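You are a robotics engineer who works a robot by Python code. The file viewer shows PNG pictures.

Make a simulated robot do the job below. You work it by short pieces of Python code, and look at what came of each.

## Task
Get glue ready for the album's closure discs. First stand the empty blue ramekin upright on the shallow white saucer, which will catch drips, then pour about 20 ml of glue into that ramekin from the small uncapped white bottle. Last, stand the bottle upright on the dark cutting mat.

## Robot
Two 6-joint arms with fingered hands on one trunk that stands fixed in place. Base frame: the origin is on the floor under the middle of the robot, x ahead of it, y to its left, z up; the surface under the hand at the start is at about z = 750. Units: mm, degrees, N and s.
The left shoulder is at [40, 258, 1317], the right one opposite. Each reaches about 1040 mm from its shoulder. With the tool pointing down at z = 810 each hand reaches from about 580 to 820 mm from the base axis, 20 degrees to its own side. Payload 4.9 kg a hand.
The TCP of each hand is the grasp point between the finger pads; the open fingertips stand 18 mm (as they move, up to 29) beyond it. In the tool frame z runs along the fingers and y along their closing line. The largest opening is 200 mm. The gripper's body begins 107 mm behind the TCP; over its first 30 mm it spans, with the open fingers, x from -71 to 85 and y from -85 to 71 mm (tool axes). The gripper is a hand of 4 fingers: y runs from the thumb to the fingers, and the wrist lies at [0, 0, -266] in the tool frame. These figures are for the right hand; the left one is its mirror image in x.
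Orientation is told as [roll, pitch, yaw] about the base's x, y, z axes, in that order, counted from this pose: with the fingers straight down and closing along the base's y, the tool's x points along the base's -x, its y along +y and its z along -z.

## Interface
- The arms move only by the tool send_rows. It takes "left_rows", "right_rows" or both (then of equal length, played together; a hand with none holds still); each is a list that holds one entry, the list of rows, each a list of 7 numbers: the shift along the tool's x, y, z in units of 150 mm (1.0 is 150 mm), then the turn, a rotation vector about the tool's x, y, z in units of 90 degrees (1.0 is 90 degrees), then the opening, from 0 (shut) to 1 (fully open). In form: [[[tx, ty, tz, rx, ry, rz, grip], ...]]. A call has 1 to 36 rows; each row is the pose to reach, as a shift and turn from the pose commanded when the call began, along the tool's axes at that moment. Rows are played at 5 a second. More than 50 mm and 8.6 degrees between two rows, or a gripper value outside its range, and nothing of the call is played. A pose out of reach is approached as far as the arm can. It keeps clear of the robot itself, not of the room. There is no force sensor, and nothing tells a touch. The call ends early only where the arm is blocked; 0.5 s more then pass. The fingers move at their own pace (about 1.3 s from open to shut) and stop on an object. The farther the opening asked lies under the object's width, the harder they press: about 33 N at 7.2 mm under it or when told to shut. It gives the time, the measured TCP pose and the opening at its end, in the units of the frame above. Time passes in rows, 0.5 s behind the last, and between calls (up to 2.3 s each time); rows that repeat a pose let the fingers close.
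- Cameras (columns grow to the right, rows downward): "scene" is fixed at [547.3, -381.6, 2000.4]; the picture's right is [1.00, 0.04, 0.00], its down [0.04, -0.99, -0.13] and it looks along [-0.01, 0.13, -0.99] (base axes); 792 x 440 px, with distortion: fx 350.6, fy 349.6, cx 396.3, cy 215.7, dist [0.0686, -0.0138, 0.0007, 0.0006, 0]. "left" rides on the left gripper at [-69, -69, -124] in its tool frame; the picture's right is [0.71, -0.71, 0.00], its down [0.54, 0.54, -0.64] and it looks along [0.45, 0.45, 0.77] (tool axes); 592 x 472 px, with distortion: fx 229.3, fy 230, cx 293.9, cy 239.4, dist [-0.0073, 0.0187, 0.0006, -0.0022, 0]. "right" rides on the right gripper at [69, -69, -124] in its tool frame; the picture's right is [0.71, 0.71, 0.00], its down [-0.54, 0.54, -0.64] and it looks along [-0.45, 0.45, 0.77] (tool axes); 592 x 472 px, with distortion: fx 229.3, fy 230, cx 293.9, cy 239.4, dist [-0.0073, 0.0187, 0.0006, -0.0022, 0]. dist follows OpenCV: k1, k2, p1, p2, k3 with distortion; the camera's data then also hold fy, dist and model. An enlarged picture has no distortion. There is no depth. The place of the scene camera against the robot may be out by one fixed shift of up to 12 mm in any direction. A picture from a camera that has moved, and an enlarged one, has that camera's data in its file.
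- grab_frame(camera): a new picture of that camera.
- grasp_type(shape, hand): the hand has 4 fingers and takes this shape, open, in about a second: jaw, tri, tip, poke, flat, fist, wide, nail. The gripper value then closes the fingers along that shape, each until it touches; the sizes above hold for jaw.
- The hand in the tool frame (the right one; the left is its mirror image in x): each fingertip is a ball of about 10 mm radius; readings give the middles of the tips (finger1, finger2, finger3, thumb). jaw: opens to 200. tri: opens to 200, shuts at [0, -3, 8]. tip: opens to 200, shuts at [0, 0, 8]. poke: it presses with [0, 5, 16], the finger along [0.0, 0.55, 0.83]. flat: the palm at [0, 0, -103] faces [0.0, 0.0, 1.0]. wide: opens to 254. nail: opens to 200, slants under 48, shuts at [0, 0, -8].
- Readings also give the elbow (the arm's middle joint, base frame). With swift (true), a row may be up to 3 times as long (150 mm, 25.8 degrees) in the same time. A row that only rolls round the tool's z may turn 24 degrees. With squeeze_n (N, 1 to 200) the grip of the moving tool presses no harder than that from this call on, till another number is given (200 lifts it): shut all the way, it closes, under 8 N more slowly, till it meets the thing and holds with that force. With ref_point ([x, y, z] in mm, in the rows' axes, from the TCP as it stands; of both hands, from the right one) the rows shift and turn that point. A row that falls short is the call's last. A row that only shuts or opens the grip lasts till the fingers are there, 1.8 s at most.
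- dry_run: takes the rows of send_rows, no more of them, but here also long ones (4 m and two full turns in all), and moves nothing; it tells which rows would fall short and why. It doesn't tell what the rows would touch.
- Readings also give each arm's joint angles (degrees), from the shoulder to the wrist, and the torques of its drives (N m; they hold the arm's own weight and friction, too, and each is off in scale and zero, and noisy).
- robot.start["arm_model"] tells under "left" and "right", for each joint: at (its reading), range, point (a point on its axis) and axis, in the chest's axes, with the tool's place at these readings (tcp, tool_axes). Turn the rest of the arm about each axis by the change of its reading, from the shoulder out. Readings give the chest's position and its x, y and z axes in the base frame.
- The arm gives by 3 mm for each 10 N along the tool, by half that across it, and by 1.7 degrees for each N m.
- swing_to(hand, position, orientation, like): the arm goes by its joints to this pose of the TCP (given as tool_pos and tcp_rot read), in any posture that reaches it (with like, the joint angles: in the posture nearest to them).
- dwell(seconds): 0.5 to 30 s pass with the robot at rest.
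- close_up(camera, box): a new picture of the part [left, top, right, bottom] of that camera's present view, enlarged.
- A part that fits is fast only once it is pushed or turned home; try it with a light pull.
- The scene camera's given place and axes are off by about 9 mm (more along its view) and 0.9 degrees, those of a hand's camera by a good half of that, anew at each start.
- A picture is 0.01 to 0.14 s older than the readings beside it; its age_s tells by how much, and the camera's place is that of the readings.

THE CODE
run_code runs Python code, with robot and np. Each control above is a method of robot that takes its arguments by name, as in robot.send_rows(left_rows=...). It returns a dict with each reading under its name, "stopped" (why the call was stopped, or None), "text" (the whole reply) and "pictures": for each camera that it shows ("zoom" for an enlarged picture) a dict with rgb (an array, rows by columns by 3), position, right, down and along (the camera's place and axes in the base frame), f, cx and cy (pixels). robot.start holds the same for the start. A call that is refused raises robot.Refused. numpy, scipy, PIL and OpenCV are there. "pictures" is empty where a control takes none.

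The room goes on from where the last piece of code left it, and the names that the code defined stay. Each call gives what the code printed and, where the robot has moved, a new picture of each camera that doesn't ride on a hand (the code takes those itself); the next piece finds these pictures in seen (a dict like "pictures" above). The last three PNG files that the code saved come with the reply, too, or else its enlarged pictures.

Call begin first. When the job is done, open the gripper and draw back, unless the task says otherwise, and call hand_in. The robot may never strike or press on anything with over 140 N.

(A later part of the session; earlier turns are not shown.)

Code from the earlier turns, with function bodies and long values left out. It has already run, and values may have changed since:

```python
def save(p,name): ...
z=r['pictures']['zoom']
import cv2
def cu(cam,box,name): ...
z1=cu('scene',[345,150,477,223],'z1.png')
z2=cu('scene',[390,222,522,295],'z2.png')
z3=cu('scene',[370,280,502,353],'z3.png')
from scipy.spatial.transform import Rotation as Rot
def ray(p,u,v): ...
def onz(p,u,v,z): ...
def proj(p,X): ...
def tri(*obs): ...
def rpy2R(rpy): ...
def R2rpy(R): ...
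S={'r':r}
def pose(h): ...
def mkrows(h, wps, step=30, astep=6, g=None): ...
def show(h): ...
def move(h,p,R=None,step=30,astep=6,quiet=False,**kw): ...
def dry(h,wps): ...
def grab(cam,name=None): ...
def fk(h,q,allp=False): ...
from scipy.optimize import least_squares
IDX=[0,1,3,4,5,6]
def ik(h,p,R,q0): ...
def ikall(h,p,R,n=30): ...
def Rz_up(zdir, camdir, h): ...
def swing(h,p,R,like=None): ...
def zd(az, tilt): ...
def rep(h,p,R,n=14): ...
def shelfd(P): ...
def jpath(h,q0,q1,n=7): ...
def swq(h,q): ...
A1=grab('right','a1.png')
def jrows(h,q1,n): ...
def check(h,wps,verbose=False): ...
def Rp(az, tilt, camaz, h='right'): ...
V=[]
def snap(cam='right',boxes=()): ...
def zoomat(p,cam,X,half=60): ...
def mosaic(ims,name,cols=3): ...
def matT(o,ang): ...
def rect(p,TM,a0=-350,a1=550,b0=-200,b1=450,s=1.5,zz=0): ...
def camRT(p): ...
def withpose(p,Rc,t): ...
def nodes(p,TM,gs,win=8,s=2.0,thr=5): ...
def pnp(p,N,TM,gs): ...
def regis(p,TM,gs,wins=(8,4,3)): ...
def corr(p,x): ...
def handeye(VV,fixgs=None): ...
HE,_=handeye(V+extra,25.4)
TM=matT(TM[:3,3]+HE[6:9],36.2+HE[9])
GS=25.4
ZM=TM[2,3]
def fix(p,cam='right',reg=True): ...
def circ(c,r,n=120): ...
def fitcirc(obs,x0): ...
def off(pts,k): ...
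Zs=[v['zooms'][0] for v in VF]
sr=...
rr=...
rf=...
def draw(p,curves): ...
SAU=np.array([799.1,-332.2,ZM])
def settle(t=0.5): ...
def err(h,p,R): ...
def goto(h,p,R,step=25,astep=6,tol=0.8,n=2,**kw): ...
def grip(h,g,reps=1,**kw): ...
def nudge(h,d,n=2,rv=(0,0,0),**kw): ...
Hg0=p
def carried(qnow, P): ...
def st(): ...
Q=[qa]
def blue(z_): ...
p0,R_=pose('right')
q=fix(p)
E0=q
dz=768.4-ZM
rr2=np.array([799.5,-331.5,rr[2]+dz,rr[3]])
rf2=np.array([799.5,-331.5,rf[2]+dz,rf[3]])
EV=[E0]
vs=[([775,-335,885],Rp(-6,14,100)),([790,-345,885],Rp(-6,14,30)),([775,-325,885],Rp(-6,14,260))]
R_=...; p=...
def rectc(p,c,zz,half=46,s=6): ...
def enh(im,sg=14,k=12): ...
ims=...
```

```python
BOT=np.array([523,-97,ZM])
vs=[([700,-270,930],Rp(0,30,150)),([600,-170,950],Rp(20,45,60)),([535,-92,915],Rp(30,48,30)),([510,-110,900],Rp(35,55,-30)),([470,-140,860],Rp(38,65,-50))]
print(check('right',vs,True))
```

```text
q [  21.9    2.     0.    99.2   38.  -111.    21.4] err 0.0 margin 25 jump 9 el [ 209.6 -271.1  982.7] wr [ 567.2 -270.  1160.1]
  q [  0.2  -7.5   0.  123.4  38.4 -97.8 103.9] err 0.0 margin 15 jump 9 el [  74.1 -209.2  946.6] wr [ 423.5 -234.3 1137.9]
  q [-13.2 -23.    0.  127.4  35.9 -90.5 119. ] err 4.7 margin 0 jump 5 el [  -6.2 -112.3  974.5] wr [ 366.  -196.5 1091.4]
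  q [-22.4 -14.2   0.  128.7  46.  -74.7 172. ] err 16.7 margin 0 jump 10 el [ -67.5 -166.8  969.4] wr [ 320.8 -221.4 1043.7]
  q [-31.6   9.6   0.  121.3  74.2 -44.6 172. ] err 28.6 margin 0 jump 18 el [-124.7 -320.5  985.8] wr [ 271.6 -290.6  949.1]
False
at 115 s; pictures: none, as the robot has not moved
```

```python
def Rside(az,tilt,side):
    zz=zd(az,tilt); lat=zd(az+90,90); cd={'up':(0,0,1),'left':lat,'right':-lat}[side]; return Rz_up(zz,cd,'right')
for az in [25,35,45,55]:
    for side in ['left','up','right']:
        out=[]
        for dp in [(0,0),(-70,0),(0,100)]:
            R_=Rside(az,72,side); p_=BOT+[0,0,42]+R_[:,2]*(dp[0]-8)+[0,0,dp[1]]
            q,e=ik('right',p_,R_,[-20,0,0,105,75,-45,{'left':-20,'up':70,'right':160}[side]]); out.append((np.round(q[IDX]),round(e)))
        print(az,side,*out)
```

```text
25 left (array([-27., -11., 108.,  69., -33., -23.]), 0) (array([-37.,  -6., 118.,  74., -33., -24.]), 0) (array([-30., -17., 124.,  54., -46.,  -4.]), 0)
25 up (array([-27., -11., 108.,  69., -33.,  67.]), 0) (array([-37.,  -6., 118.,  74., -33.,  66.]), 0) (array([-30., -17., 124.,  54., -46.,  86.]), 0)
25 right (array([-27., -11., 108.,  69., -33., 157.]), 0) (array([-37.,  -6., 118.,  74., -33., 156.]), 0) (array([-30., -18., 123.,  56., -45., 172.]), 7)
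35 left (array([-24.,  -2., 107.,  78., -42., -22.]), 0) (array([-33.,   6., 115.,  84., -38., -21.]), 0) (array([-25.,  -4., 122.,  66., -51.,  -1.]), 0)
35 up (array([-24.,  -2., 107.,  78., -42.,  68.]), 0) (array([-33.,   7., 115.,  84., -38.,  69.]), 0) (array([-25.,  -4., 122.,  66., -51.,  89.]), 0)
35 right (array([-24.,  -2., 107.,  78., -42., 158.]), 0) (array([-33.,   6., 115.,  84., -38., 159.]), 0) (array([-26.,  -4., 120.,  69., -48., 172.]), 15)
45 left (array([-19.,   4., 103.,  88., -52., -22.]), 0) (array([-28.,  16., 111.,  96., -46., -22.]), 0) (array([-21.,   6., 118.,  79., -57.,  -2.]), 0)
45 up (array([-19.,   4., 103.,  88., -52.,  68.]), 0) (array([-28.,  16., 111.,  96., -46.,  68.]), 0) (array([-21.,   6., 118.,  79., -57.,  88.]), 0)
45 right (array([-19.,   4., 103.,  88., -52., 158.]), 0) (array([-28.,  16., 111.,  97., -46., 158.]), 0) (array([-21.,   6., 117.,  83., -54., 172.]), 14)
55 left (array([-14.,   9.,  99.,  97., -63., -22.]), 0) (array([-21.,  21., 105., 107., -58., -23.]), 0) (array([-15.,  12., 114.,  92., -65.,  -4.]), 0)
55 up (array([-14.,   9.,  99.,  97., -63.,  68.]), 0) (array([-21.,  21., 105., 107., -58.,  67.]), 0) (array([-15.,  12., 114.,  92., -65.,  86.]), 0)
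55 right (array([-14.,   9.,  99.,  97., -63., 158.]), 0) (array([-21.,  21., 105., 107., -58., 157.]), 0) (array([-16.,  13., 112.,  94., -64., 172.]), 10)
at 115 s; pictures: none, as the robot has not moved
```

```python
vs=[([700,-270,930],Rp(0,30,150)),([610,-170,950],Rp(25,45,70)),([538,-85,915],Rside(46,48,'up')),([510,-110,890],Rp(45,58,110)),([470,-140,860],Rside(40,70,'up'))]
print(check('right',vs,True))
BV=[]
for p_,R_ in vs[:3]: move('right',p_,R_,astep=8); settle()
p=snap(); zoomat(corr(p,HE),'right',BOT+[0,0,70],50); BV.append(fix(p))
mosaic([p,p['zooms'][0]],'m.png',2)
```

```text
q [  21.9    2.     0.    99.2   38.  -111.    21.4] err 0.0 margin 25 jump 9 el [ 209.6 -271.1  982.7] wr [ 567.2 -270.  1160.1]
  q [  2.7  -2.5   0.  120.9  45.8 -98.7  98.1] err 0.0 margin 20 jump 9 el [  90.1 -241.8  945.6] wr [ 439.7 -249.4 1137.9]
  q [  -6.6   -9.7    0.   123.1   56.1 -100.1  120.4] err 0.0 margin 13 jump 7 el [  30.6 -195.1  947.3] wr [ 400.9 -227.  1092.8]
  q [-17.4   3.6   0.  123.7  64.7 -74.6  43.8] err 0.0 margin 14 jump 10 el [ -40.3 -281.5  951.3] wr [ 350.7 -269.3 1030.8]
  q [-30.6  12.4   0.  120.7  79.4 -44.6  83.2] err 0.0 margin 21 jump 6 el [-117.1 -338.1  985.9] wr [ 278.8 -300.5  950.9]
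True
right t 118.2 pos [701.9, -271.5, 929.3] rot [29.4, -7.4, -77.1] w 199.6 q [21.9, 2.3, 0.0, 99.0, 38.1, -110.5, 21.3] elb [209.7, -273.6, 983.9] stopped None
right t 121.4 pos [607.4, -169.0, 950.9] rot [0.0, 44.7, -155.0] w 199.6 q [2.6, -2.8, 0.0, 121.2, 45.8, -99.3, 98.3] elb [86.9, -241.4, 947.3] stopped None
right t 123.5 pos [542.6, -89.0, 915.8] rot [-36.7, 32.6, 171.0] w 199.6 q [-5.9, -9.4, 0.0, 122.8, 55.5, -100.1, 119.5] elb [34.9, -198.6, 945.3] stopped None
reg 134 134 0.12 [ 0.9 -1.   0.5]
at 125 s; pictures: scene, m.png
```

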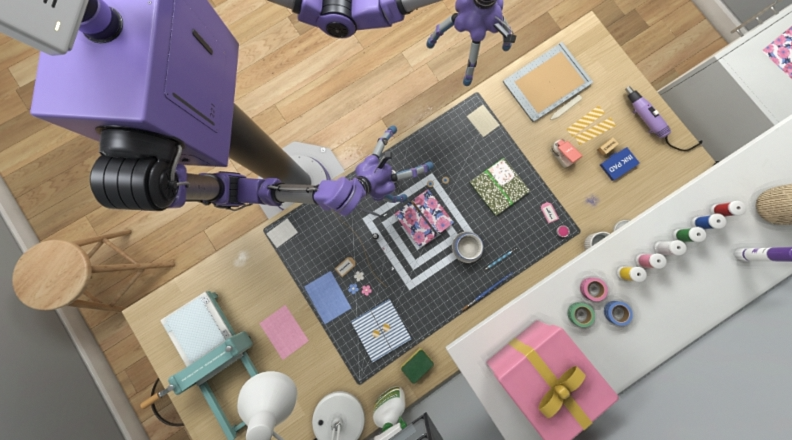

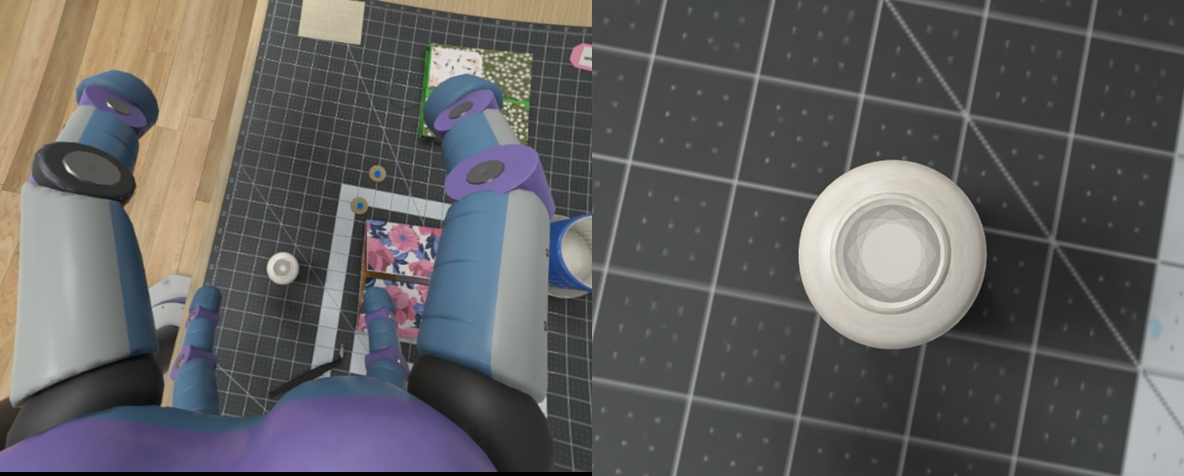

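```python
for p_,R_ in vs[3:]:
    move('right',p_,R_,astep=8); p=snap(); zoomat(corr(p,HE),'right',BOT+[0,0,50],62); BV.append(fix(p))
mosaic([BV[1],BV[1]['zooms'][0],BV[2],BV[2]['zooms'][0]],'m.png',2)
```

```text
right t 126.5 pos [510.8, -109.5, 890.6] rot [29.5, 52.8, -99.9] w 199.6 q [-17.5, 3.5, 0.0, 123.6, 64.6, -74.2, 43.1] elb [-40.5, -282.1, 949.9] stopped None
reg 101 100 0.14 [-0.8 -1.1 -0.4]
right t 129.4 pos [469.4, -140.4, 861.5] rot [-62.9, 41.5, 148.9] w 199.6 q [-30.6, 12.9, 0.0, 120.8, 79.8, -44.4, 83.3] elb [-117.2, -339.6, 986.9] stopped None
reg 131 129 0.2 [ 0.2 -0.7 -0.6]
at 130 s; pictures: scene, m.png
```

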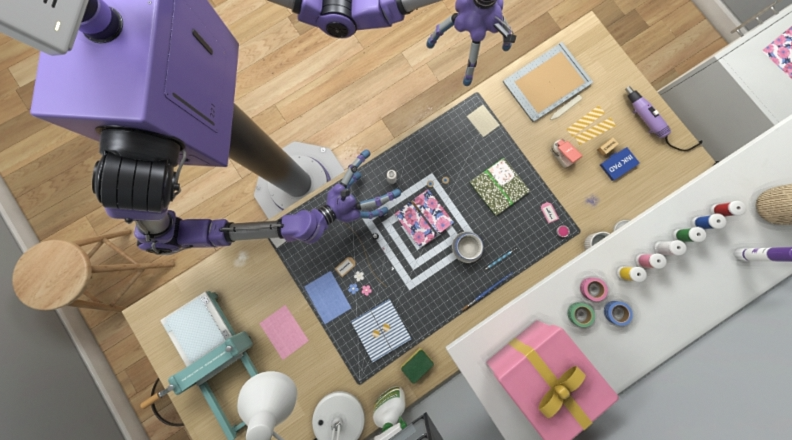

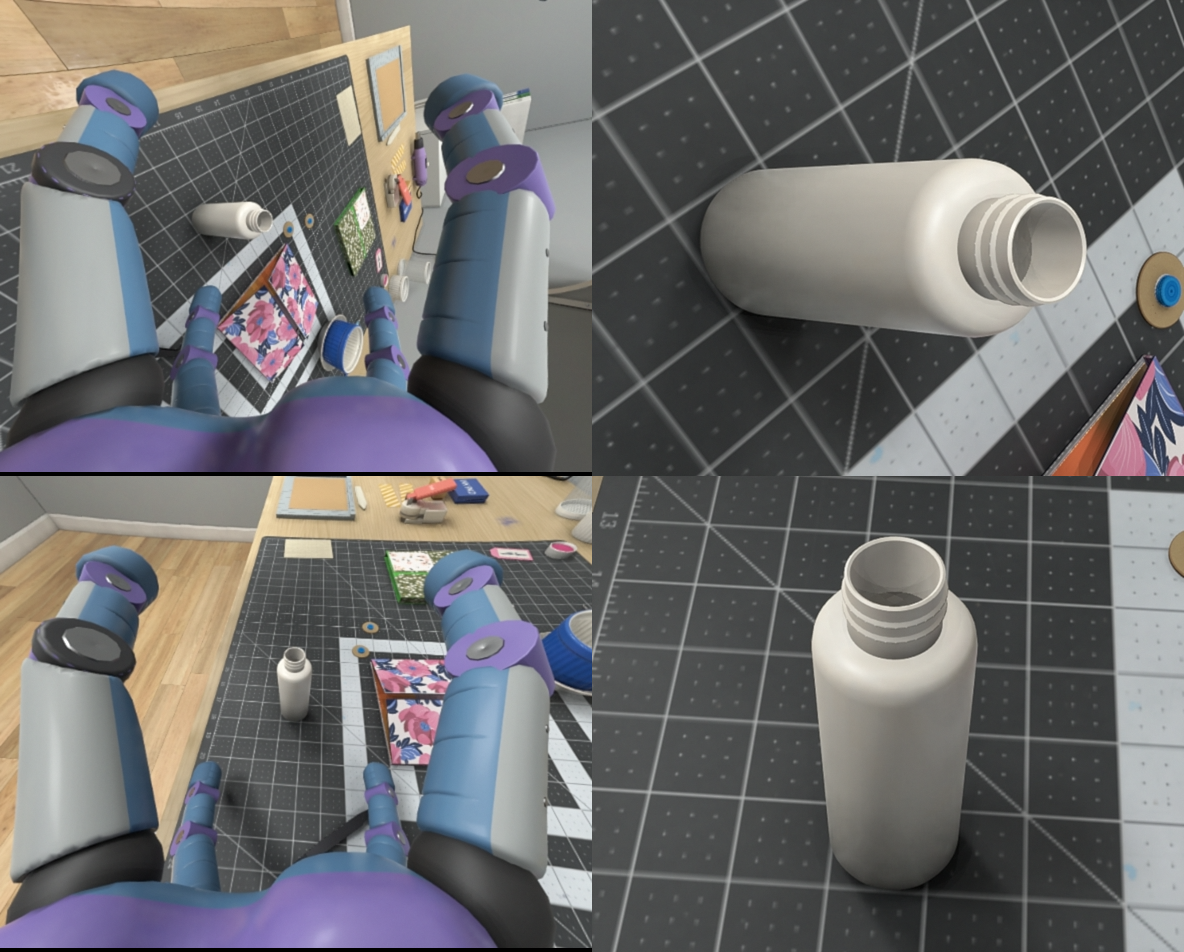

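```python
ZB=[b['zooms'][0] for b in BV]
bm=fitcirc([(ZB[0],[(835-592,253),(946-592,253),(890-592,198),(890-592,309)]),(ZB[1],[(1007-592,248),(1086-592,250),(1045-592,197),(1046-592,303)]),(ZB[2],[(844-592,572-476),(946-592,572-476),(895-592,537-476),(895-592,608-476)])],[525,-97,845,10])
def axr(p,u,v,c):
    o,d=ray(p,u,v); t=((c[:2]-o[:2])@d[:2])/(d[:2]@d[:2]); P=o+t*d; return round(float(np.linalg.norm(P[:2]-c[:2])),1),round(float(P[2]-ZM),1)
print([axr(ZB[2],u-592,v-476,bm) for u,v in [(812,650),(977,650),(821,750),(968,750),(830,840),(959,840)]])
print([axr(ZB[1],u-592,v,bm) for u,v in [(960,159),(960,336),(850,164),(850,325),(760,169),(760,315)]])
BOT=np.array([bm[0],bm[1],ZM]); HB=bm[2]-ZM
def prof(p,pr,c=BOT): return draw(p,[(circ([c[0],c[1],ZM+h_],r_,50),col) for h_,r_,col in pr])
pr=[(1,16.5,(255,0,0)),(70,16.8,(255,0,0)),(80,9.5,(0,255,0)),(HB,bm[3],(0,0,255))]
mosaic([prof(p,pr) for p in ZB],'m.png',3)
print('album corners',tri((BV[1],287,243),(BV[2],372,658-476)),tri((BV[1],220,325),(BV[2],392,764-476)))
```

```text
circle [523.31, -99.36, 848.58, 9.28] rms 0.28
[(16.8, 76.1), (16.7, 76.3), (16.8, 41.8), (17.0, 42.2), (16.7, 1.9), (17.1, 2.5)]
[(17.0, 74.0), (16.5, 74.6), (17.2, 38.3), (16.7, 38.5), (17.1, 2.5), (16.6, 2.3)]
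album corners (array([ 659.5, -128.8,  756.7]), [0.4, 0.4]) (array([ 542.8, -225.7,  753.8]), [2.2, 2.2])
at 130 s; pictures: m.png
```

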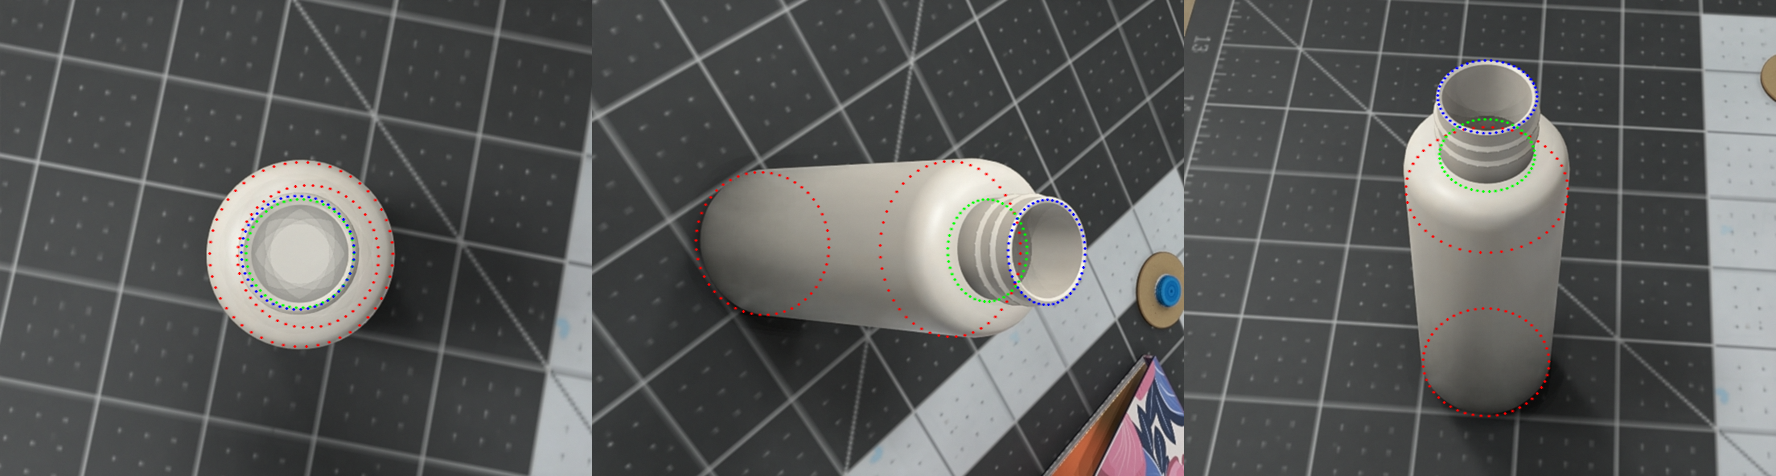

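```python
grip('right',0.35)
F1=snap(); s1=cu('scene',[300,140,432,240],'s1.png')
grip('right',0.26)
F2=snap()
big=[cv2.resize(f['rgb'],None,fx=1.5,fy=1.5,interpolation=cv2.INTER_CUBIC) for f in (F1,F2)]
mosaic(big,'m.png',2)
```

```text
grip 70.1 [[44.6, -0.2, 8.3], [0.5, 45.7, 7.8], [-44.4, -0.2, 7.8], [-0.7, -45.4, 7.7]]
s1.png {'position': array([ 547.3, -381.6, 2000.4]), 'right': array([1., 0., 0.]), 'down': array([ 0. , -1. , -0.1]), 'along': array([-0. ,  0.1, -1. ]), 'f': 1545.8, 'cx': 528.4, 'cy': 333.5, 'age_s': 0.088} (441, 792, 3)
grip 52.3 [[35.3, 0.6, 8.4], [-0.1, 36.5, 7.6], [-35.0, -0.5, 8.0], [0.5, -36.2, 7.5]]
at 137 s; pictures: scene, s1.png, m.png
```

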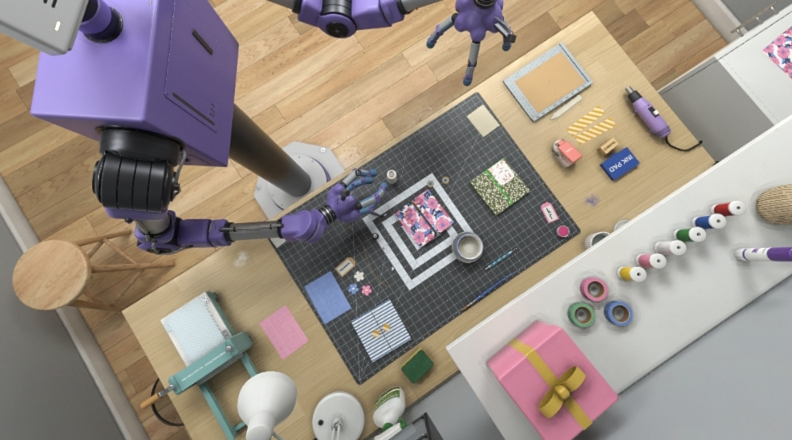

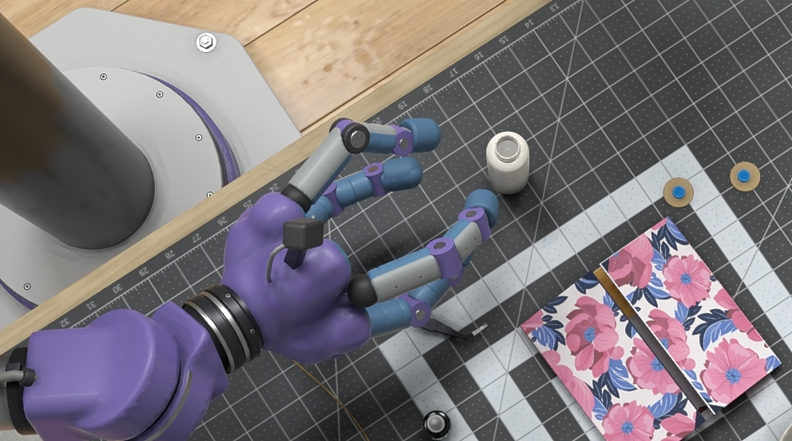

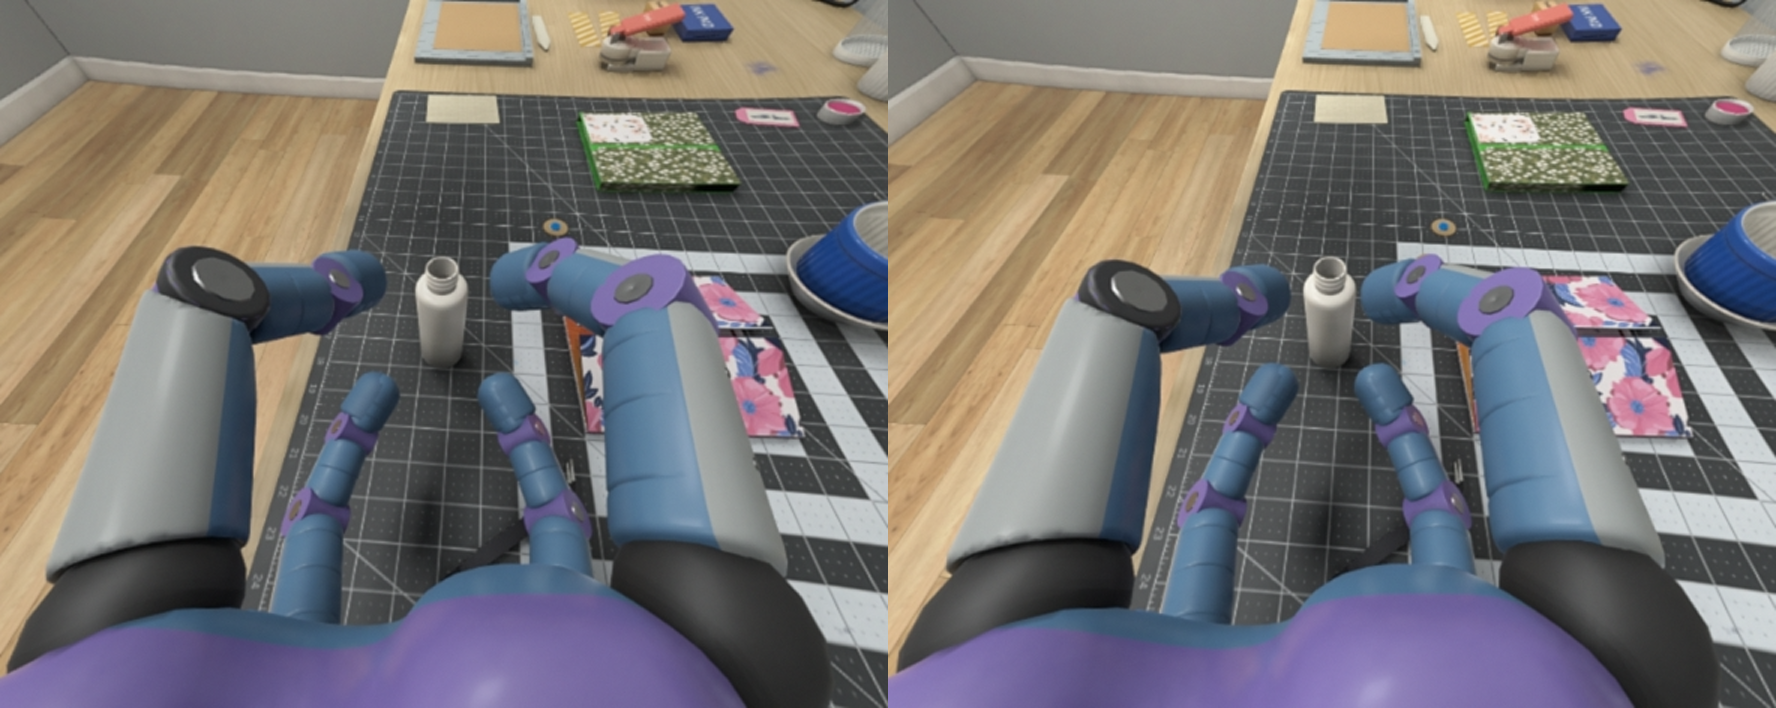

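```python
def totool(F,u,v,axis,val):
    q=corr(F,HE); o,d=ray(q,u,v); p0,R_=F['pose']; o=R_.T@(o-p0); d=R_.T@d; return o+d*(val-o[axis])/d[axis]
for F,dx,pts in [(F1,0,[(222,283),(338,279),(633,288),(548,258),(296,510),(336,426),(574,510),(540,426)]),(F2,888,[(1138,294),(1244,293),(1497,298),(1416,275),(1195,503),(1239,420),(1452,504),(1417,420)])]:
    ax=[(0,12),(0,10),(1,-12),(1,-10),(1,-12),(1,-10),(0,12),(0,10)]
    print([totool(F,(u-dx)/1.5,v/1.5,*a) for (u,v),a in zip(pts,ax)])
```

```text
[array([ 12. , -78.6, -52.3]), array([ 10. , -56.1, -16.1]), array([ 77.9, -12. , -52.3]), array([ 64.8, -10. , -11.9]), array([-70.2, -12. , -52.9]), array([-60.6, -10. , -12.6]), array([ 12. ,  73.8, -51. ]), array([10. , 67.2, -8. ])]
[array([ 12. , -73. , -50.2]), array([ 10. , -48.6, -16.2]), array([ 72.7, -12. , -50.5]), array([ 56.4, -10. , -12.6]), array([-61.5, -12. , -53. ]), array([-46.3, -10. , -17.1]), array([ 12. ,  65.6, -51.4]), array([ 10. ,  56.6, -10.3])]
at 137 s; pictures: none, as the robot has not moved
```

```python
grip('right',0.6)
# register the scene camera on the mat
def shift(p,d): Rc,t=camRT(p); return withpose(p,Rc,t+np.array(d))
zs=robot.close_up(camera='scene',box=[330,130,560,330])['pictures']['zoom']
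q0_=shift(z1,np.r_[BOT[:2]-onz(z1,281,182,ZM)[:2],0])
Ns=[];
SCz=[]
for zz_,d in [(z2,(6,-9,0)),(z3,(6,-11,0)),(s1,(3,-11,0)),(z,(5,-10,0))]:
    try:
        N=nodes(shift(zz_,d),TM,GS,7); SCz.append((zz_,N)); print(len(N))
    except Exception as ex: print(ex)
Rc0,t0=camRT(z)
def f(x):
    out=[]
    for zz_,N in SCz:
        if len(N)==0 or zz_['f']<500: continue
        P=np.c_[N[:,:2]*GS,np.zeros(len(N))]@TM[:3,:3].T+TM[:3,3]
        out.append((proj(withpose(zz_,Rot.from_rotvec(x[:3]/1000).as_matrix()@Rc0,t0+x[3:]),P)-N[:,2:]).ravel()*1000/zz_['f'])
    return np.r_[np.concatenate(out),x*0.01]
s_=least_squares(f,[0,0,0,5,-10,0],loss='cauchy',f_scale=0.5); print(s_.x,np.median(np.abs(s_.fun)))
RcS,tS=Rot.from_rotvec(s_.x[:3]/1000).as_matrix()@Rc0,t0+s_.x[3:]
def fixs(p): return withpose(p,RcS,tS)
p=snap(); zt=zoomat(corr(p,HE),'right',[490,-195,ZM],75); T1=fix(p)
mosaic([p,T1['zooms'][0],cv2.resize(rect(fixs(s1),matT([480,-220,ZM],0),-100,100,-100,80,3),None,fx=1,fy=1),rect(T1['zooms'][0],matT([480,-220,ZM],0),-100,100,-100,80,3)],'m.png',2)
```

```text
grip 119.3 [[70.0, -0.6, 8.2], [0.2, 70.2, 9.3], [-70.9, 0.0, 7.8], [-0.8, -69.4, 8.1]]
41
50
56
357
[-4.  -3.3  7.3  2.5 -7.   7.5] 0.09582695195345187
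reg 136 135 0.2 [ 0.1 -0.6 -0.6]
at 139 s; pictures: scene, m.png
```

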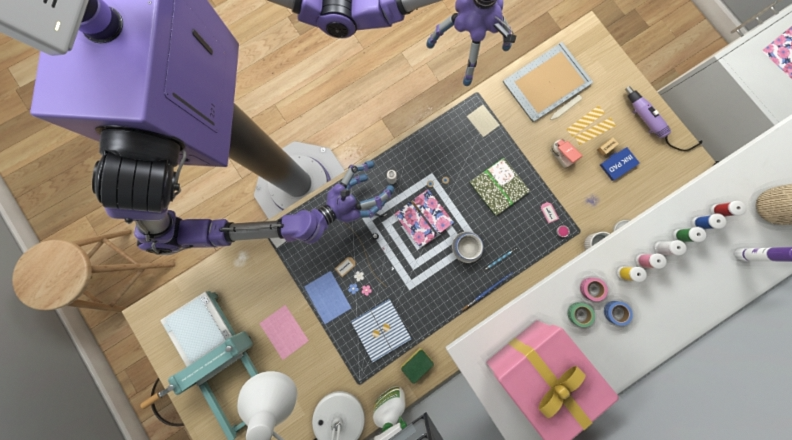

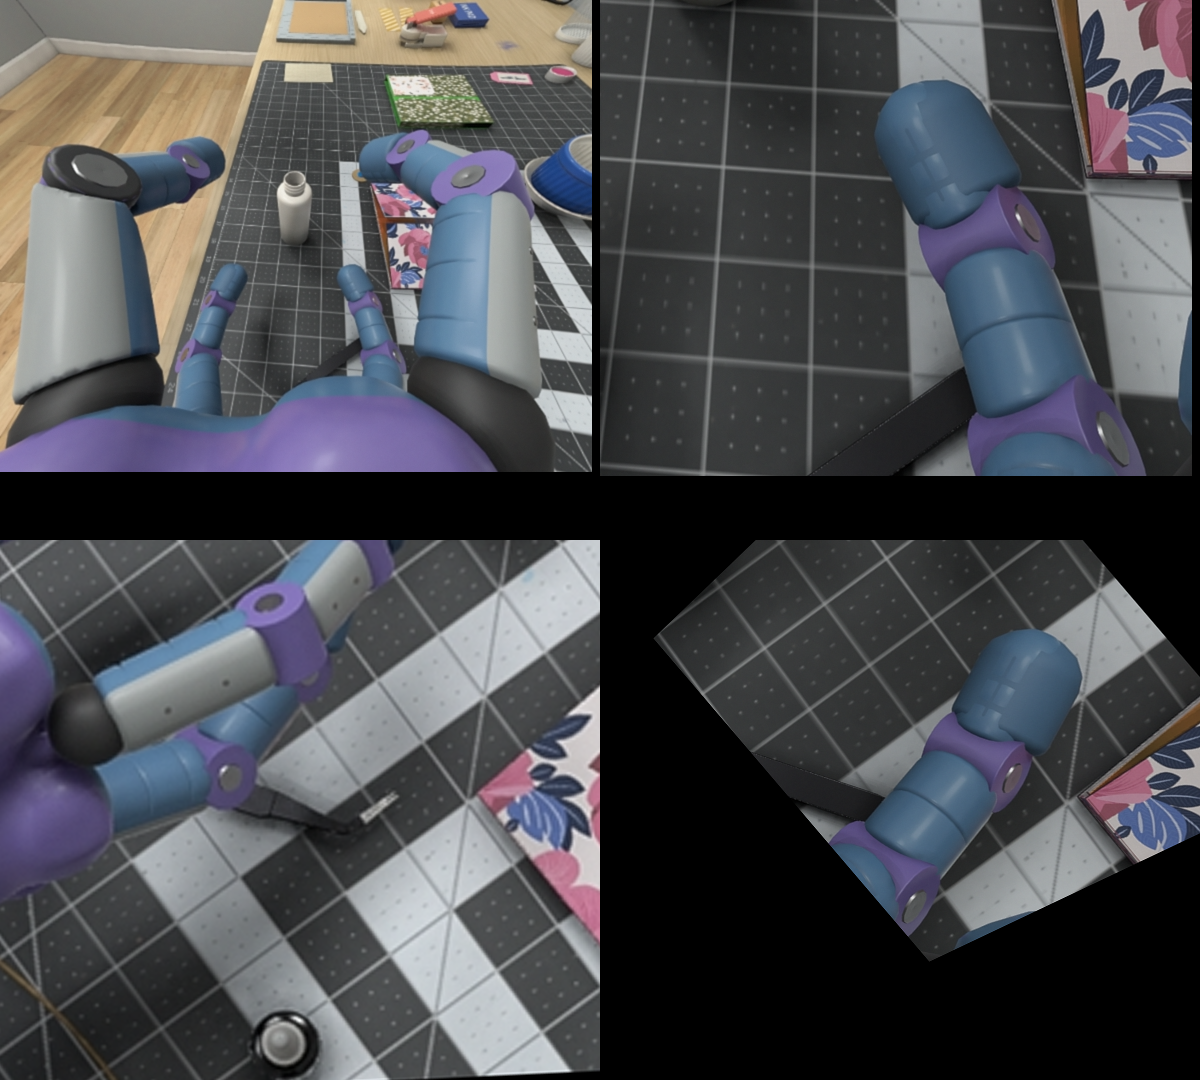

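```python
print('tweezer tip',tri((A1,527,72),(fixs(z1),252,384)), 'head',tri((A1,560,62),(fixs(z1),225,398)))
grip('right',0.38)
Rb=Rside(38,68,'up'); Pb=BOT+[0,0,53]-8*Rb[:,2]
pre=Pb-50*Rb[:,2]+[0,0,8]
print(check('right',[(pre,Rb),(Pb,Rb),(Pb+[0,0,70],Rb)],True))
goto('right',pre,Rb,step=12,n=1)
def toolrel(q,P):
    # true tool pose from the registered camera
    Rc,t=camRT(q); Rt=Rc@RCT.T; pt=t-Rt@TCT; return (np.atleast_2d(P)-pt)@Rt,pt,Rt
# camera in tool frame (mean over views)
L_=[(v['pose'][1].T@camRT(corr(v,HE))[0], v['pose'][1].T@(camRT(corr(v,HE))[1]-v['pose'][0])) for v in V+[F1,F2,Hg0]]
RCT=Rot.from_matrix(np.array([l[0] for l in L_])).mean().as_matrix(); TCT=np.mean([l[1] for l in L_],0); print(TCT,np.std([l[1] for l in L_],0))
def look(X,half=100):
    p=grab('right'); p['zooms']=[]; zoomat(corr(p,HE),'right',X,half); return fix(p)
q=look(BOT+[0,0,55]); _,pt,Rt=toolrel(q,BOT); print('true tcp',pt,'target',pre)
mosaic([q,q['zooms'][0]],'m.png',2)
```

```text
tweezer tip (array([ 511.3, -226.3,  761. ]), [1.3, 1.3]) head (array([ 495. , -235.9,  763.6]), [2.0, 2.0])
grip 76.2 [[47.2, 0.0, 7.8], [-0.1, 48.1, 8.0], [-47.2, 0.2, 8.5], [-0.3, -46.8, 8.0]]
  q [-28.8   6.9   0.  117.7  74.  -46.2  83.8] err 0.0 margin 25 jump 3 el [-109.7 -303.   976. ] wr [ 286.8 -284.2  934.8]
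  q [-22.5  -0.5   0.  109.8  71.5 -48.7  79.9] err 0.0 margin 22 jump 4 el [ -72.5 -254.7  959.2] wr [ 323.3 -255.6  908.1]
  q [-23.   -0.7   0.  120.2  65.2 -55.6  93.4] err 0.0 margin 22 jump 7 el [ -75.4 -253.6  960.1] wr [ 323.4 -255.6  978.1]
True
right t 143.8 pos [481.2, -133.8, 836.1] rot [-60.0, 41.1, 148.6] w 76.3 q [-28.9, 7.3, 0.0, 117.9, 73.7, -45.9, 84.2] elb [-110.7, -305.4, 977.8] stopped None
   err [-0.3  1.3 -0.8] [0.2 0.  0.1]
[  73.3  -70.2 -123.1] [1.1 0.7 0.8]
reg 149 147 0.19 [ 1.1 -1.3  1.4]
true tcp [ 481.  -135.   835.8] target [ 480.9 -132.5  835.3]
at 144 s; pictures: scene, m.png
```

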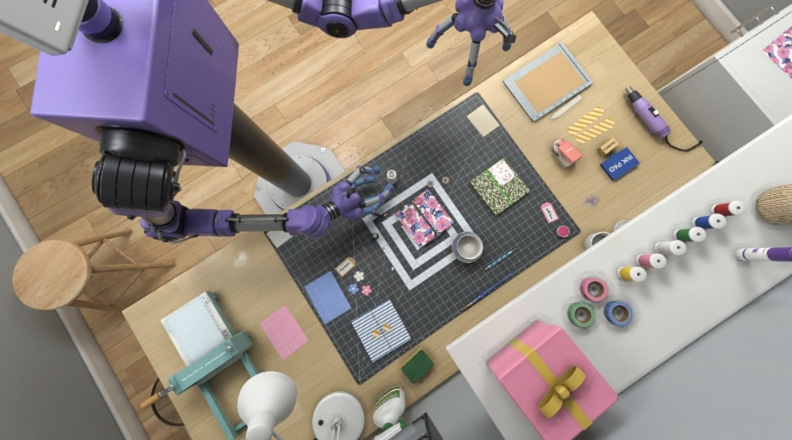

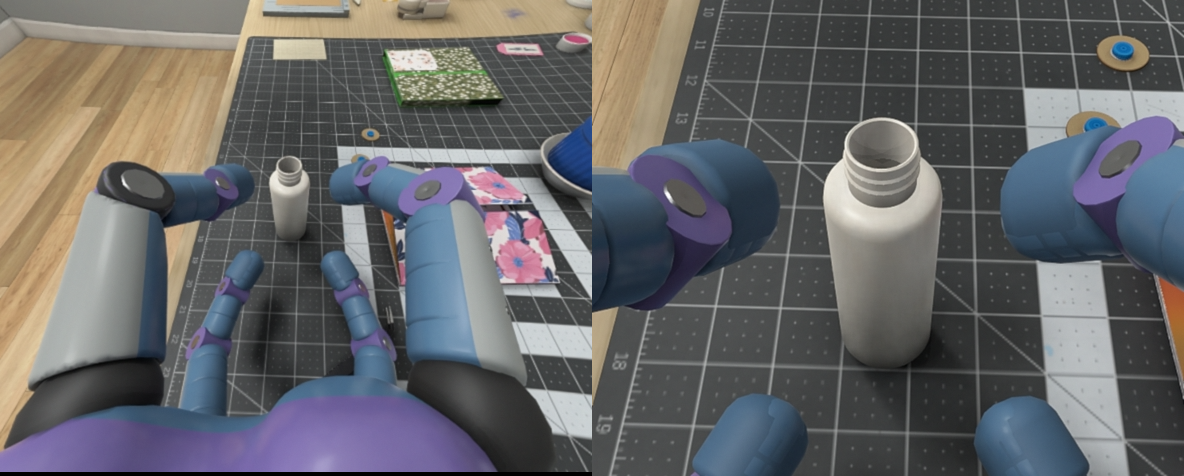

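```python
def report(q):
    _,pt,Rt=toolrel(q,BOT); c=pt+8*Rt[:,2]; d=c-BOT
    print('tips centre: fwd %.1f left %.1f h %.1f'%(d@zd(38,90),d@zd(128,90),d[2]),'rot err',np.degrees(Rot.from_matrix(Rb@Rt.T).as_rotvec())); return pt,Rt
nudge('right',Pb+[0,0,7]-18*Rb[:,2]-pt,n=5); q=look(BOT+[0,0,55]); pt,Rt=report(q)
nudge('right',Pb+[0,0,6]-pt,n=4); q=look(BOT+[0,0,55]); pt,Rt=report(q)
mosaic([q,q['zooms'][0]],'m.png',2)
```

```text
right t 145.8 pos [504.7, -113.2, 822.3] rot [-60.0, 41.1, 148.5] w 76.3 q [-24.8, 1.4, 0.0, 113.6, 71.2, -48.7, 82.5] elb [-88.2, -265.0, 963.7] stopped None
reg 139 137 0.2 [ 1.5 -0.5 -0.5]
tips centre: fwd -15.7 left -0.1 h 67.0 rot err [ 0.1 -0.1  0.2]
right t 147.5 pos [516.9, -104.7, 814.3] rot [-60.0, 41.1, 148.5] w 76.3 q [-22.9, -0.7, 0.0, 111.0, 70.4, -49.1, 81.2] elb [-74.9, -253.8, 959.4] stopped None
reg 124 122 0.2 [ 0.9  0.3 -0.5]
tips centre: fwd -0.9 left 0.4 h 58.6 rot err [ 0.1 -0.   0.2]
at 147 s; pictures: scene, m.png
```

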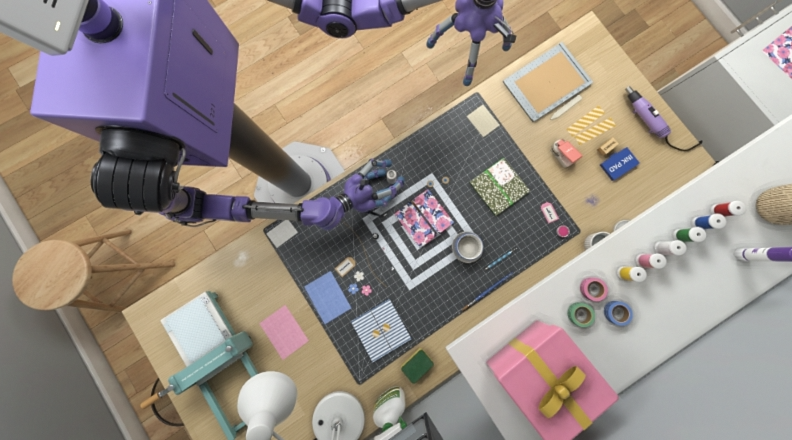

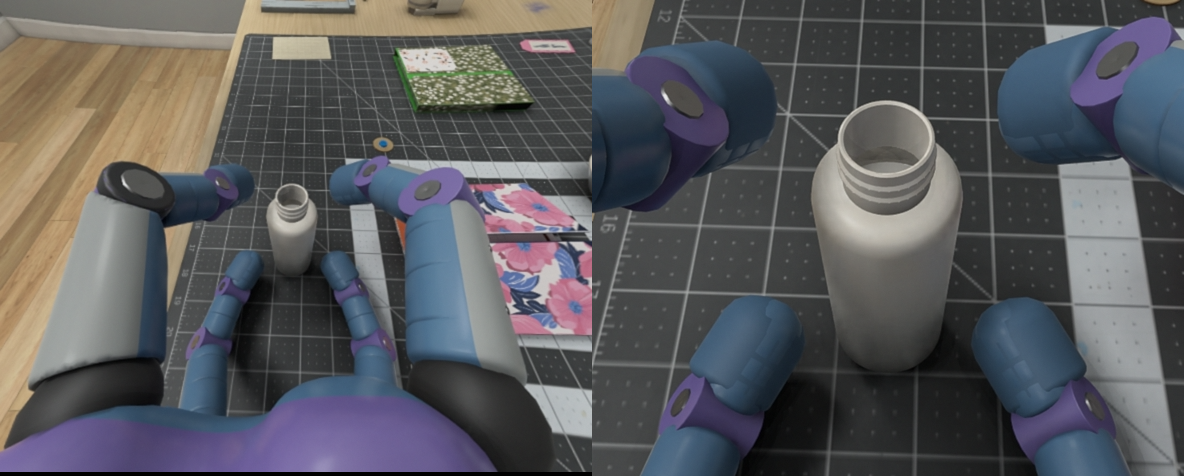

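```python
def neckview(q,half=25):
    z_=zoomat(dict(q,zooms=[]),'right',BOT+[0,0,96],half); return withpose(z_,*camRT(q))
nv=neckview(q); print(nv['f'],q['position']-BOT)
def stretch(im,lo=None,hi=None):
    g=im.astype(float); c=g[im.shape[0]//2-60:im.shape[0]//2+60,im.shape[1]//2-60:im.shape[1]//2+60]
    lo=np.percentile(c,1)-10 if lo is None else lo; hi=np.percentile(c,99)+10 if hi is None else hi
    return np.clip((g-lo)/(hi-lo)*255,0,255).astype(np.uint8)
mosaic([nv,stretch(nv['rgb']),prof(nv,[(96,8.3,(0,0,255)),(82,8.3,(0,255,0)),(60,16,(255,0,0)),(50,16,(255,255,0))])],'m.png',3)
```

```text
2709.8 [-65.6 -52.9 202. ]
at 147 s; pictures: m.png
```

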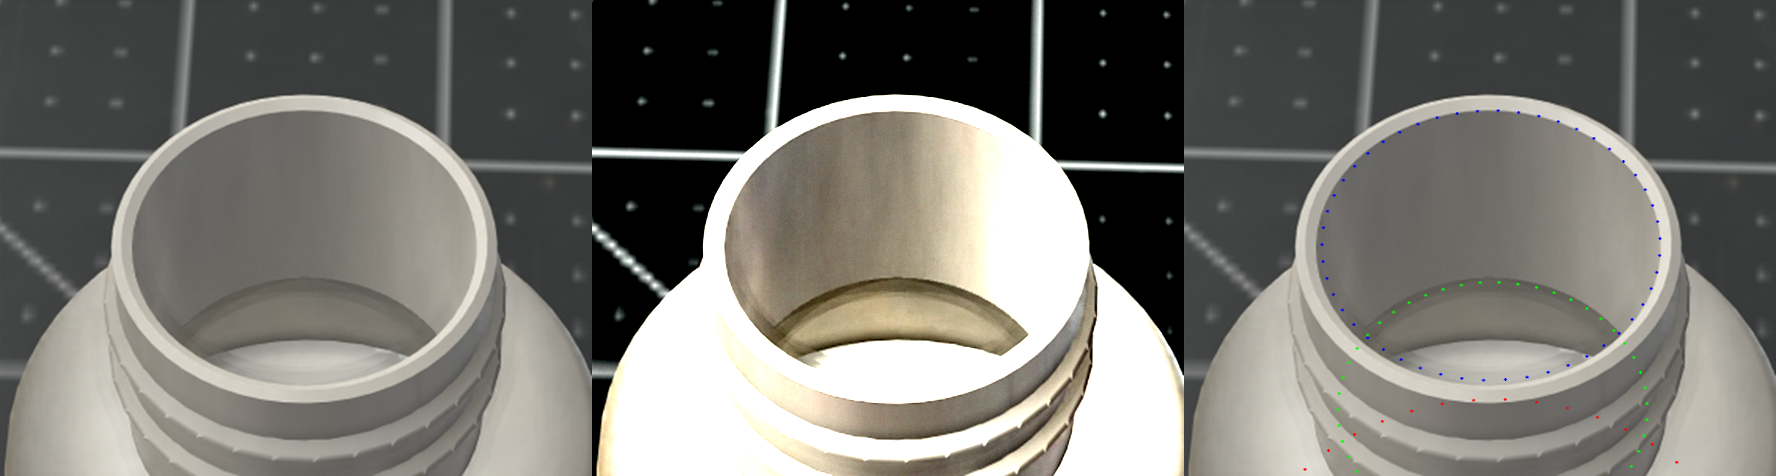

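```python
def oncyl(p,u,v,c,r_,far=True):
    o,d=ray(p,u,v); a=d[:2]@d[:2]; b=2*d[:2]@(o[:2]-c[:2]); cc=((o[:2]-c[:2])**2).sum()-r_*r_; t=(-b+(1 if far else -1)*np.sqrt(b*b-4*a*cc))/(2*a); return o+t*d
for r_ in [15.5,15.9,16.2]: print(r_,[round(oncyl(nv,u,v,BOT,r_)[2]-ZM,1) for u,v in [(305,340),(215,355),(405,353)]])
print('neck bottom',oncyl(nv,305,277,BOT,8.3)[2]-ZM)
# voxel model of the inside
hh=np.arange(1.25,96,0.5); 
def rin(h): return np.where(h<75,15.9,np.where(h<82.4,8.3+7.6*np.sqrt(np.clip(1-((h-75)/7.4)**2,0,1)),8.3))
xs=np.arange(-16,16,0.25)+.125; HH,XX=np.meshgrid(hh,xs); WW=2*np.sqrt(np.clip(rin(HH)**2-XX**2,0,None))*0.5*0.25/1000
def vkeep(phi,head=0):
    a=np.radians(phi); zz=HH*np.cos(a)-XX*np.sin(a); zl=96*np.cos(a)-8.3*np.sin(a); return WW[zz<zl+head].sum()
print('total',WW.sum(),'fill',WW[HH<67].sum())
print([(ph,round(vkeep(ph),1)) for ph in range(50,96,2)])
```

```text
15.5 [np.float64(66.9), np.float64(66.9), np.float64(67.1)]
15.9 [np.float64(66.4), np.float64(66.4), np.float64(66.6)]
16.2 [np.float64(66.0), np.float64(65.9), np.float64(66.1)]
neck bottom 82.45813957787652
total 66.52853411541682 fill 52.42492163250242
[(50, np.float64(63.1)), (52, np.float64(62.5)), (54, np.float64(62.0)), (56, np.float64(61.3)), (58, np.float64(60.6)), (60, np.float64(59.7)), (62, np.float64(58.8)), (64, np.float64(57.7)), (66, np.float64(56.4)), (68, np.float64(54.8)), (70, np.float64(53.0)), (72, np.float64(50.7)), (74, np.float64(47.9)), (76, np.float64(44.2)), (78, np.float64(39.9)), (80, np.float64(35.2)), (82, np.float64(30.3)), (84, np.float64(25.4)), (86, np.float64(20.6)), (88, np.float64(15.9)), (90, np.float64(11.6)), (92, np.float64(7.6)), (94, np.float64(4.4))]
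at 147 s; pictures: none, as the robot has not moved
```

```python
nudge('right',Pb+[0,0,0.3]-pt,n=3); q=look(BOT+[0,0,55]); pt,Rt=report(q); print(S['r']['right_joint torques'])
qpre=q
mosaic([q,q['zooms'][0]],'m.png',2)
```

```text
right t 149.0 pos [516.6, -104.3, 809.6] rot [-60.0, 41.1, 148.5] w 76.3 q [-22.7, -0.6, 0.0, 110.2, 71.0, -48.7, 80.3] elb [-75.8, -253.7, 959.4] stopped None
reg 125 123 0.2 [1.2 0.  0.2]
tips centre: fwd -0.5 left -0.4 h 53.9 rot err [ 0.1 -0.1  0.2]
[5.36, -1.59, 0.35, 8.46, 1.01, 1.17, 0.15]
at 149 s; pictures: scene, m.png
```

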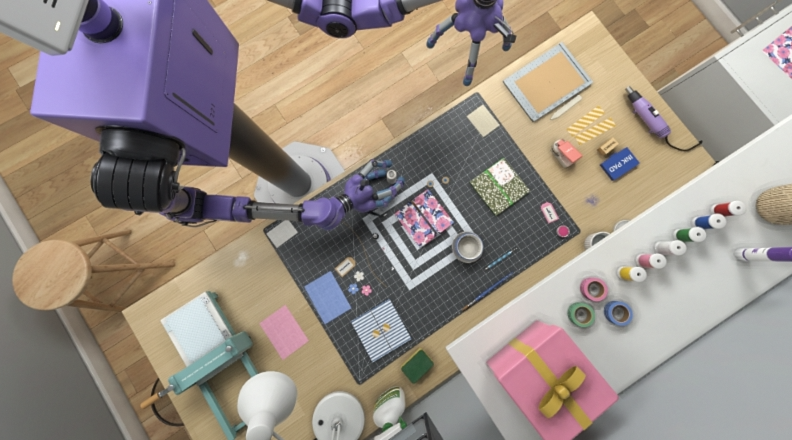

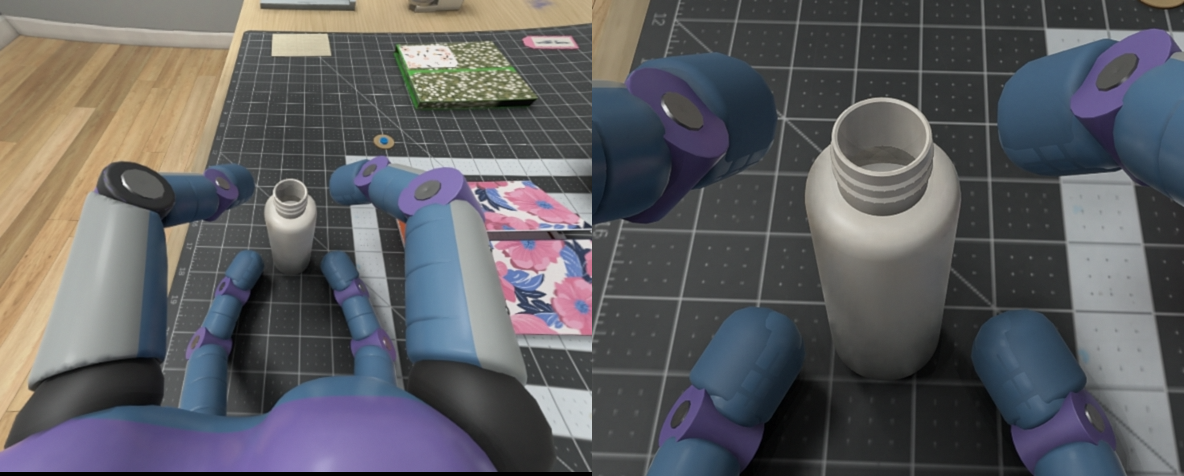

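```python
nudge('right',[0.2,0.5,-1.4],n=1); q=look(BOT+[0,0,55]); pt,Rt=report(q); qpre=q
grip('right',0.0,reps=3,squeeze_n=4)
q=look(BOT+[0,0,55]); pt,Rt=report(q)
pr=[(1,16.5,(255,0,0)),(75,16.9,(255,0,0)),(HB,bm[3],(0,0,255))]
mosaic([q,prof(q['zooms'][0],pr)],'m.png',2)
```

```text
right t 149.8 pos [516.4, -104.2, 809.0] rot [-60.0, 41.1, 148.5] w 76.3 q [-22.7, -0.6, 0.0, 110.0, 71.1, -48.6, 80.1] elb [-73.2, -255.6, 962.5] stopped None
reg 126 124 0.2 [-0.2 -1.2  0.1]
tips centre: fwd -0.6 left -0.4 h 52.9 rot err [ 0.1 -0.   0.2]
grip 44.4 [[30.2, -0.8, 8.4], [1.0, 30.1, 6.8], [-29.9, -0.5, 8.1], [-0.1, -31.2, 7.0]]
reg 120 119 0.21 [-0.2 -1.2  0.2]
tips centre: fwd -0.6 left -0.4 h 52.8 rot err [ 0.1 -0.1  0.2]
at 153 s; pictures: scene, m.png
```

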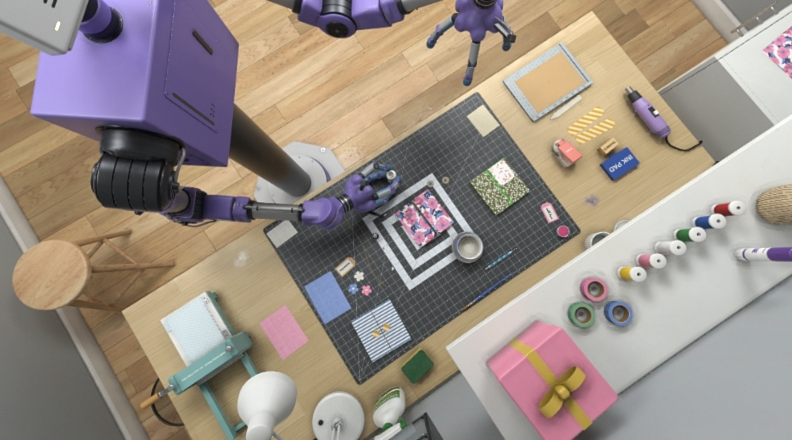

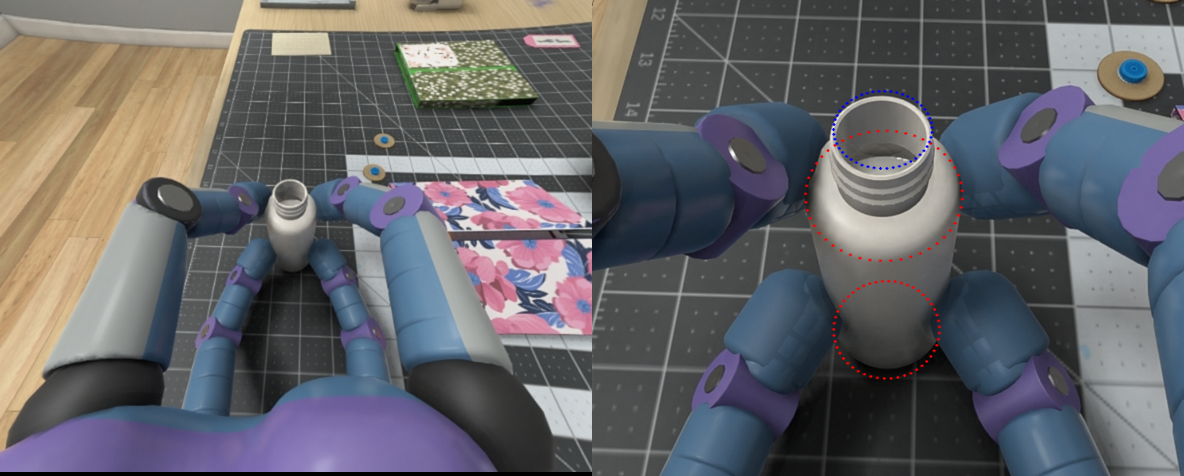

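```python
def handzoom():
    p=grab('right'); z_=robot.close_up(camera='right',box=[222,170,362,282])['pictures']['zoom']; p['zooms']=[z_]; return p
h0=handzoom()
nudge('right',[0,0,6],n=3)
h1_=handzoom(); print(S['r']['right_fingertips'],S['r']['right_grip_width'])
settle(8)
h2_=handzoom(); print(S['r']['right_fingertips'],S['r']['right_grip_width'])
mosaic([h['zooms'][0] for h in (h0,h1_,h2_)],'m.png',3)
```

```text
right t 154.2 pos [518.4, -104.2, 813.0] rot [-60.0, 40.9, 148.6] w 43.7 q [-22.6, -0.5, 0.0, 110.6, 70.7, -49.0, 81.1] elb [-71.3, -255.4, 958.9] stopped None
[[30.2, -0.8, 8.4], [0.3, 30.3, 7.4], [-29.9, -0.5, 8.1], [-0.1, -31.2, 7.0]] 43.7
[[29.4, 0.5, 8.3], [0.9, 30.4, 7.4], [-31.1, 0.0, 8.1], [-0.1, -31.2, 7.0]] 44.6
at 162 s; pictures: scene, m.png
```

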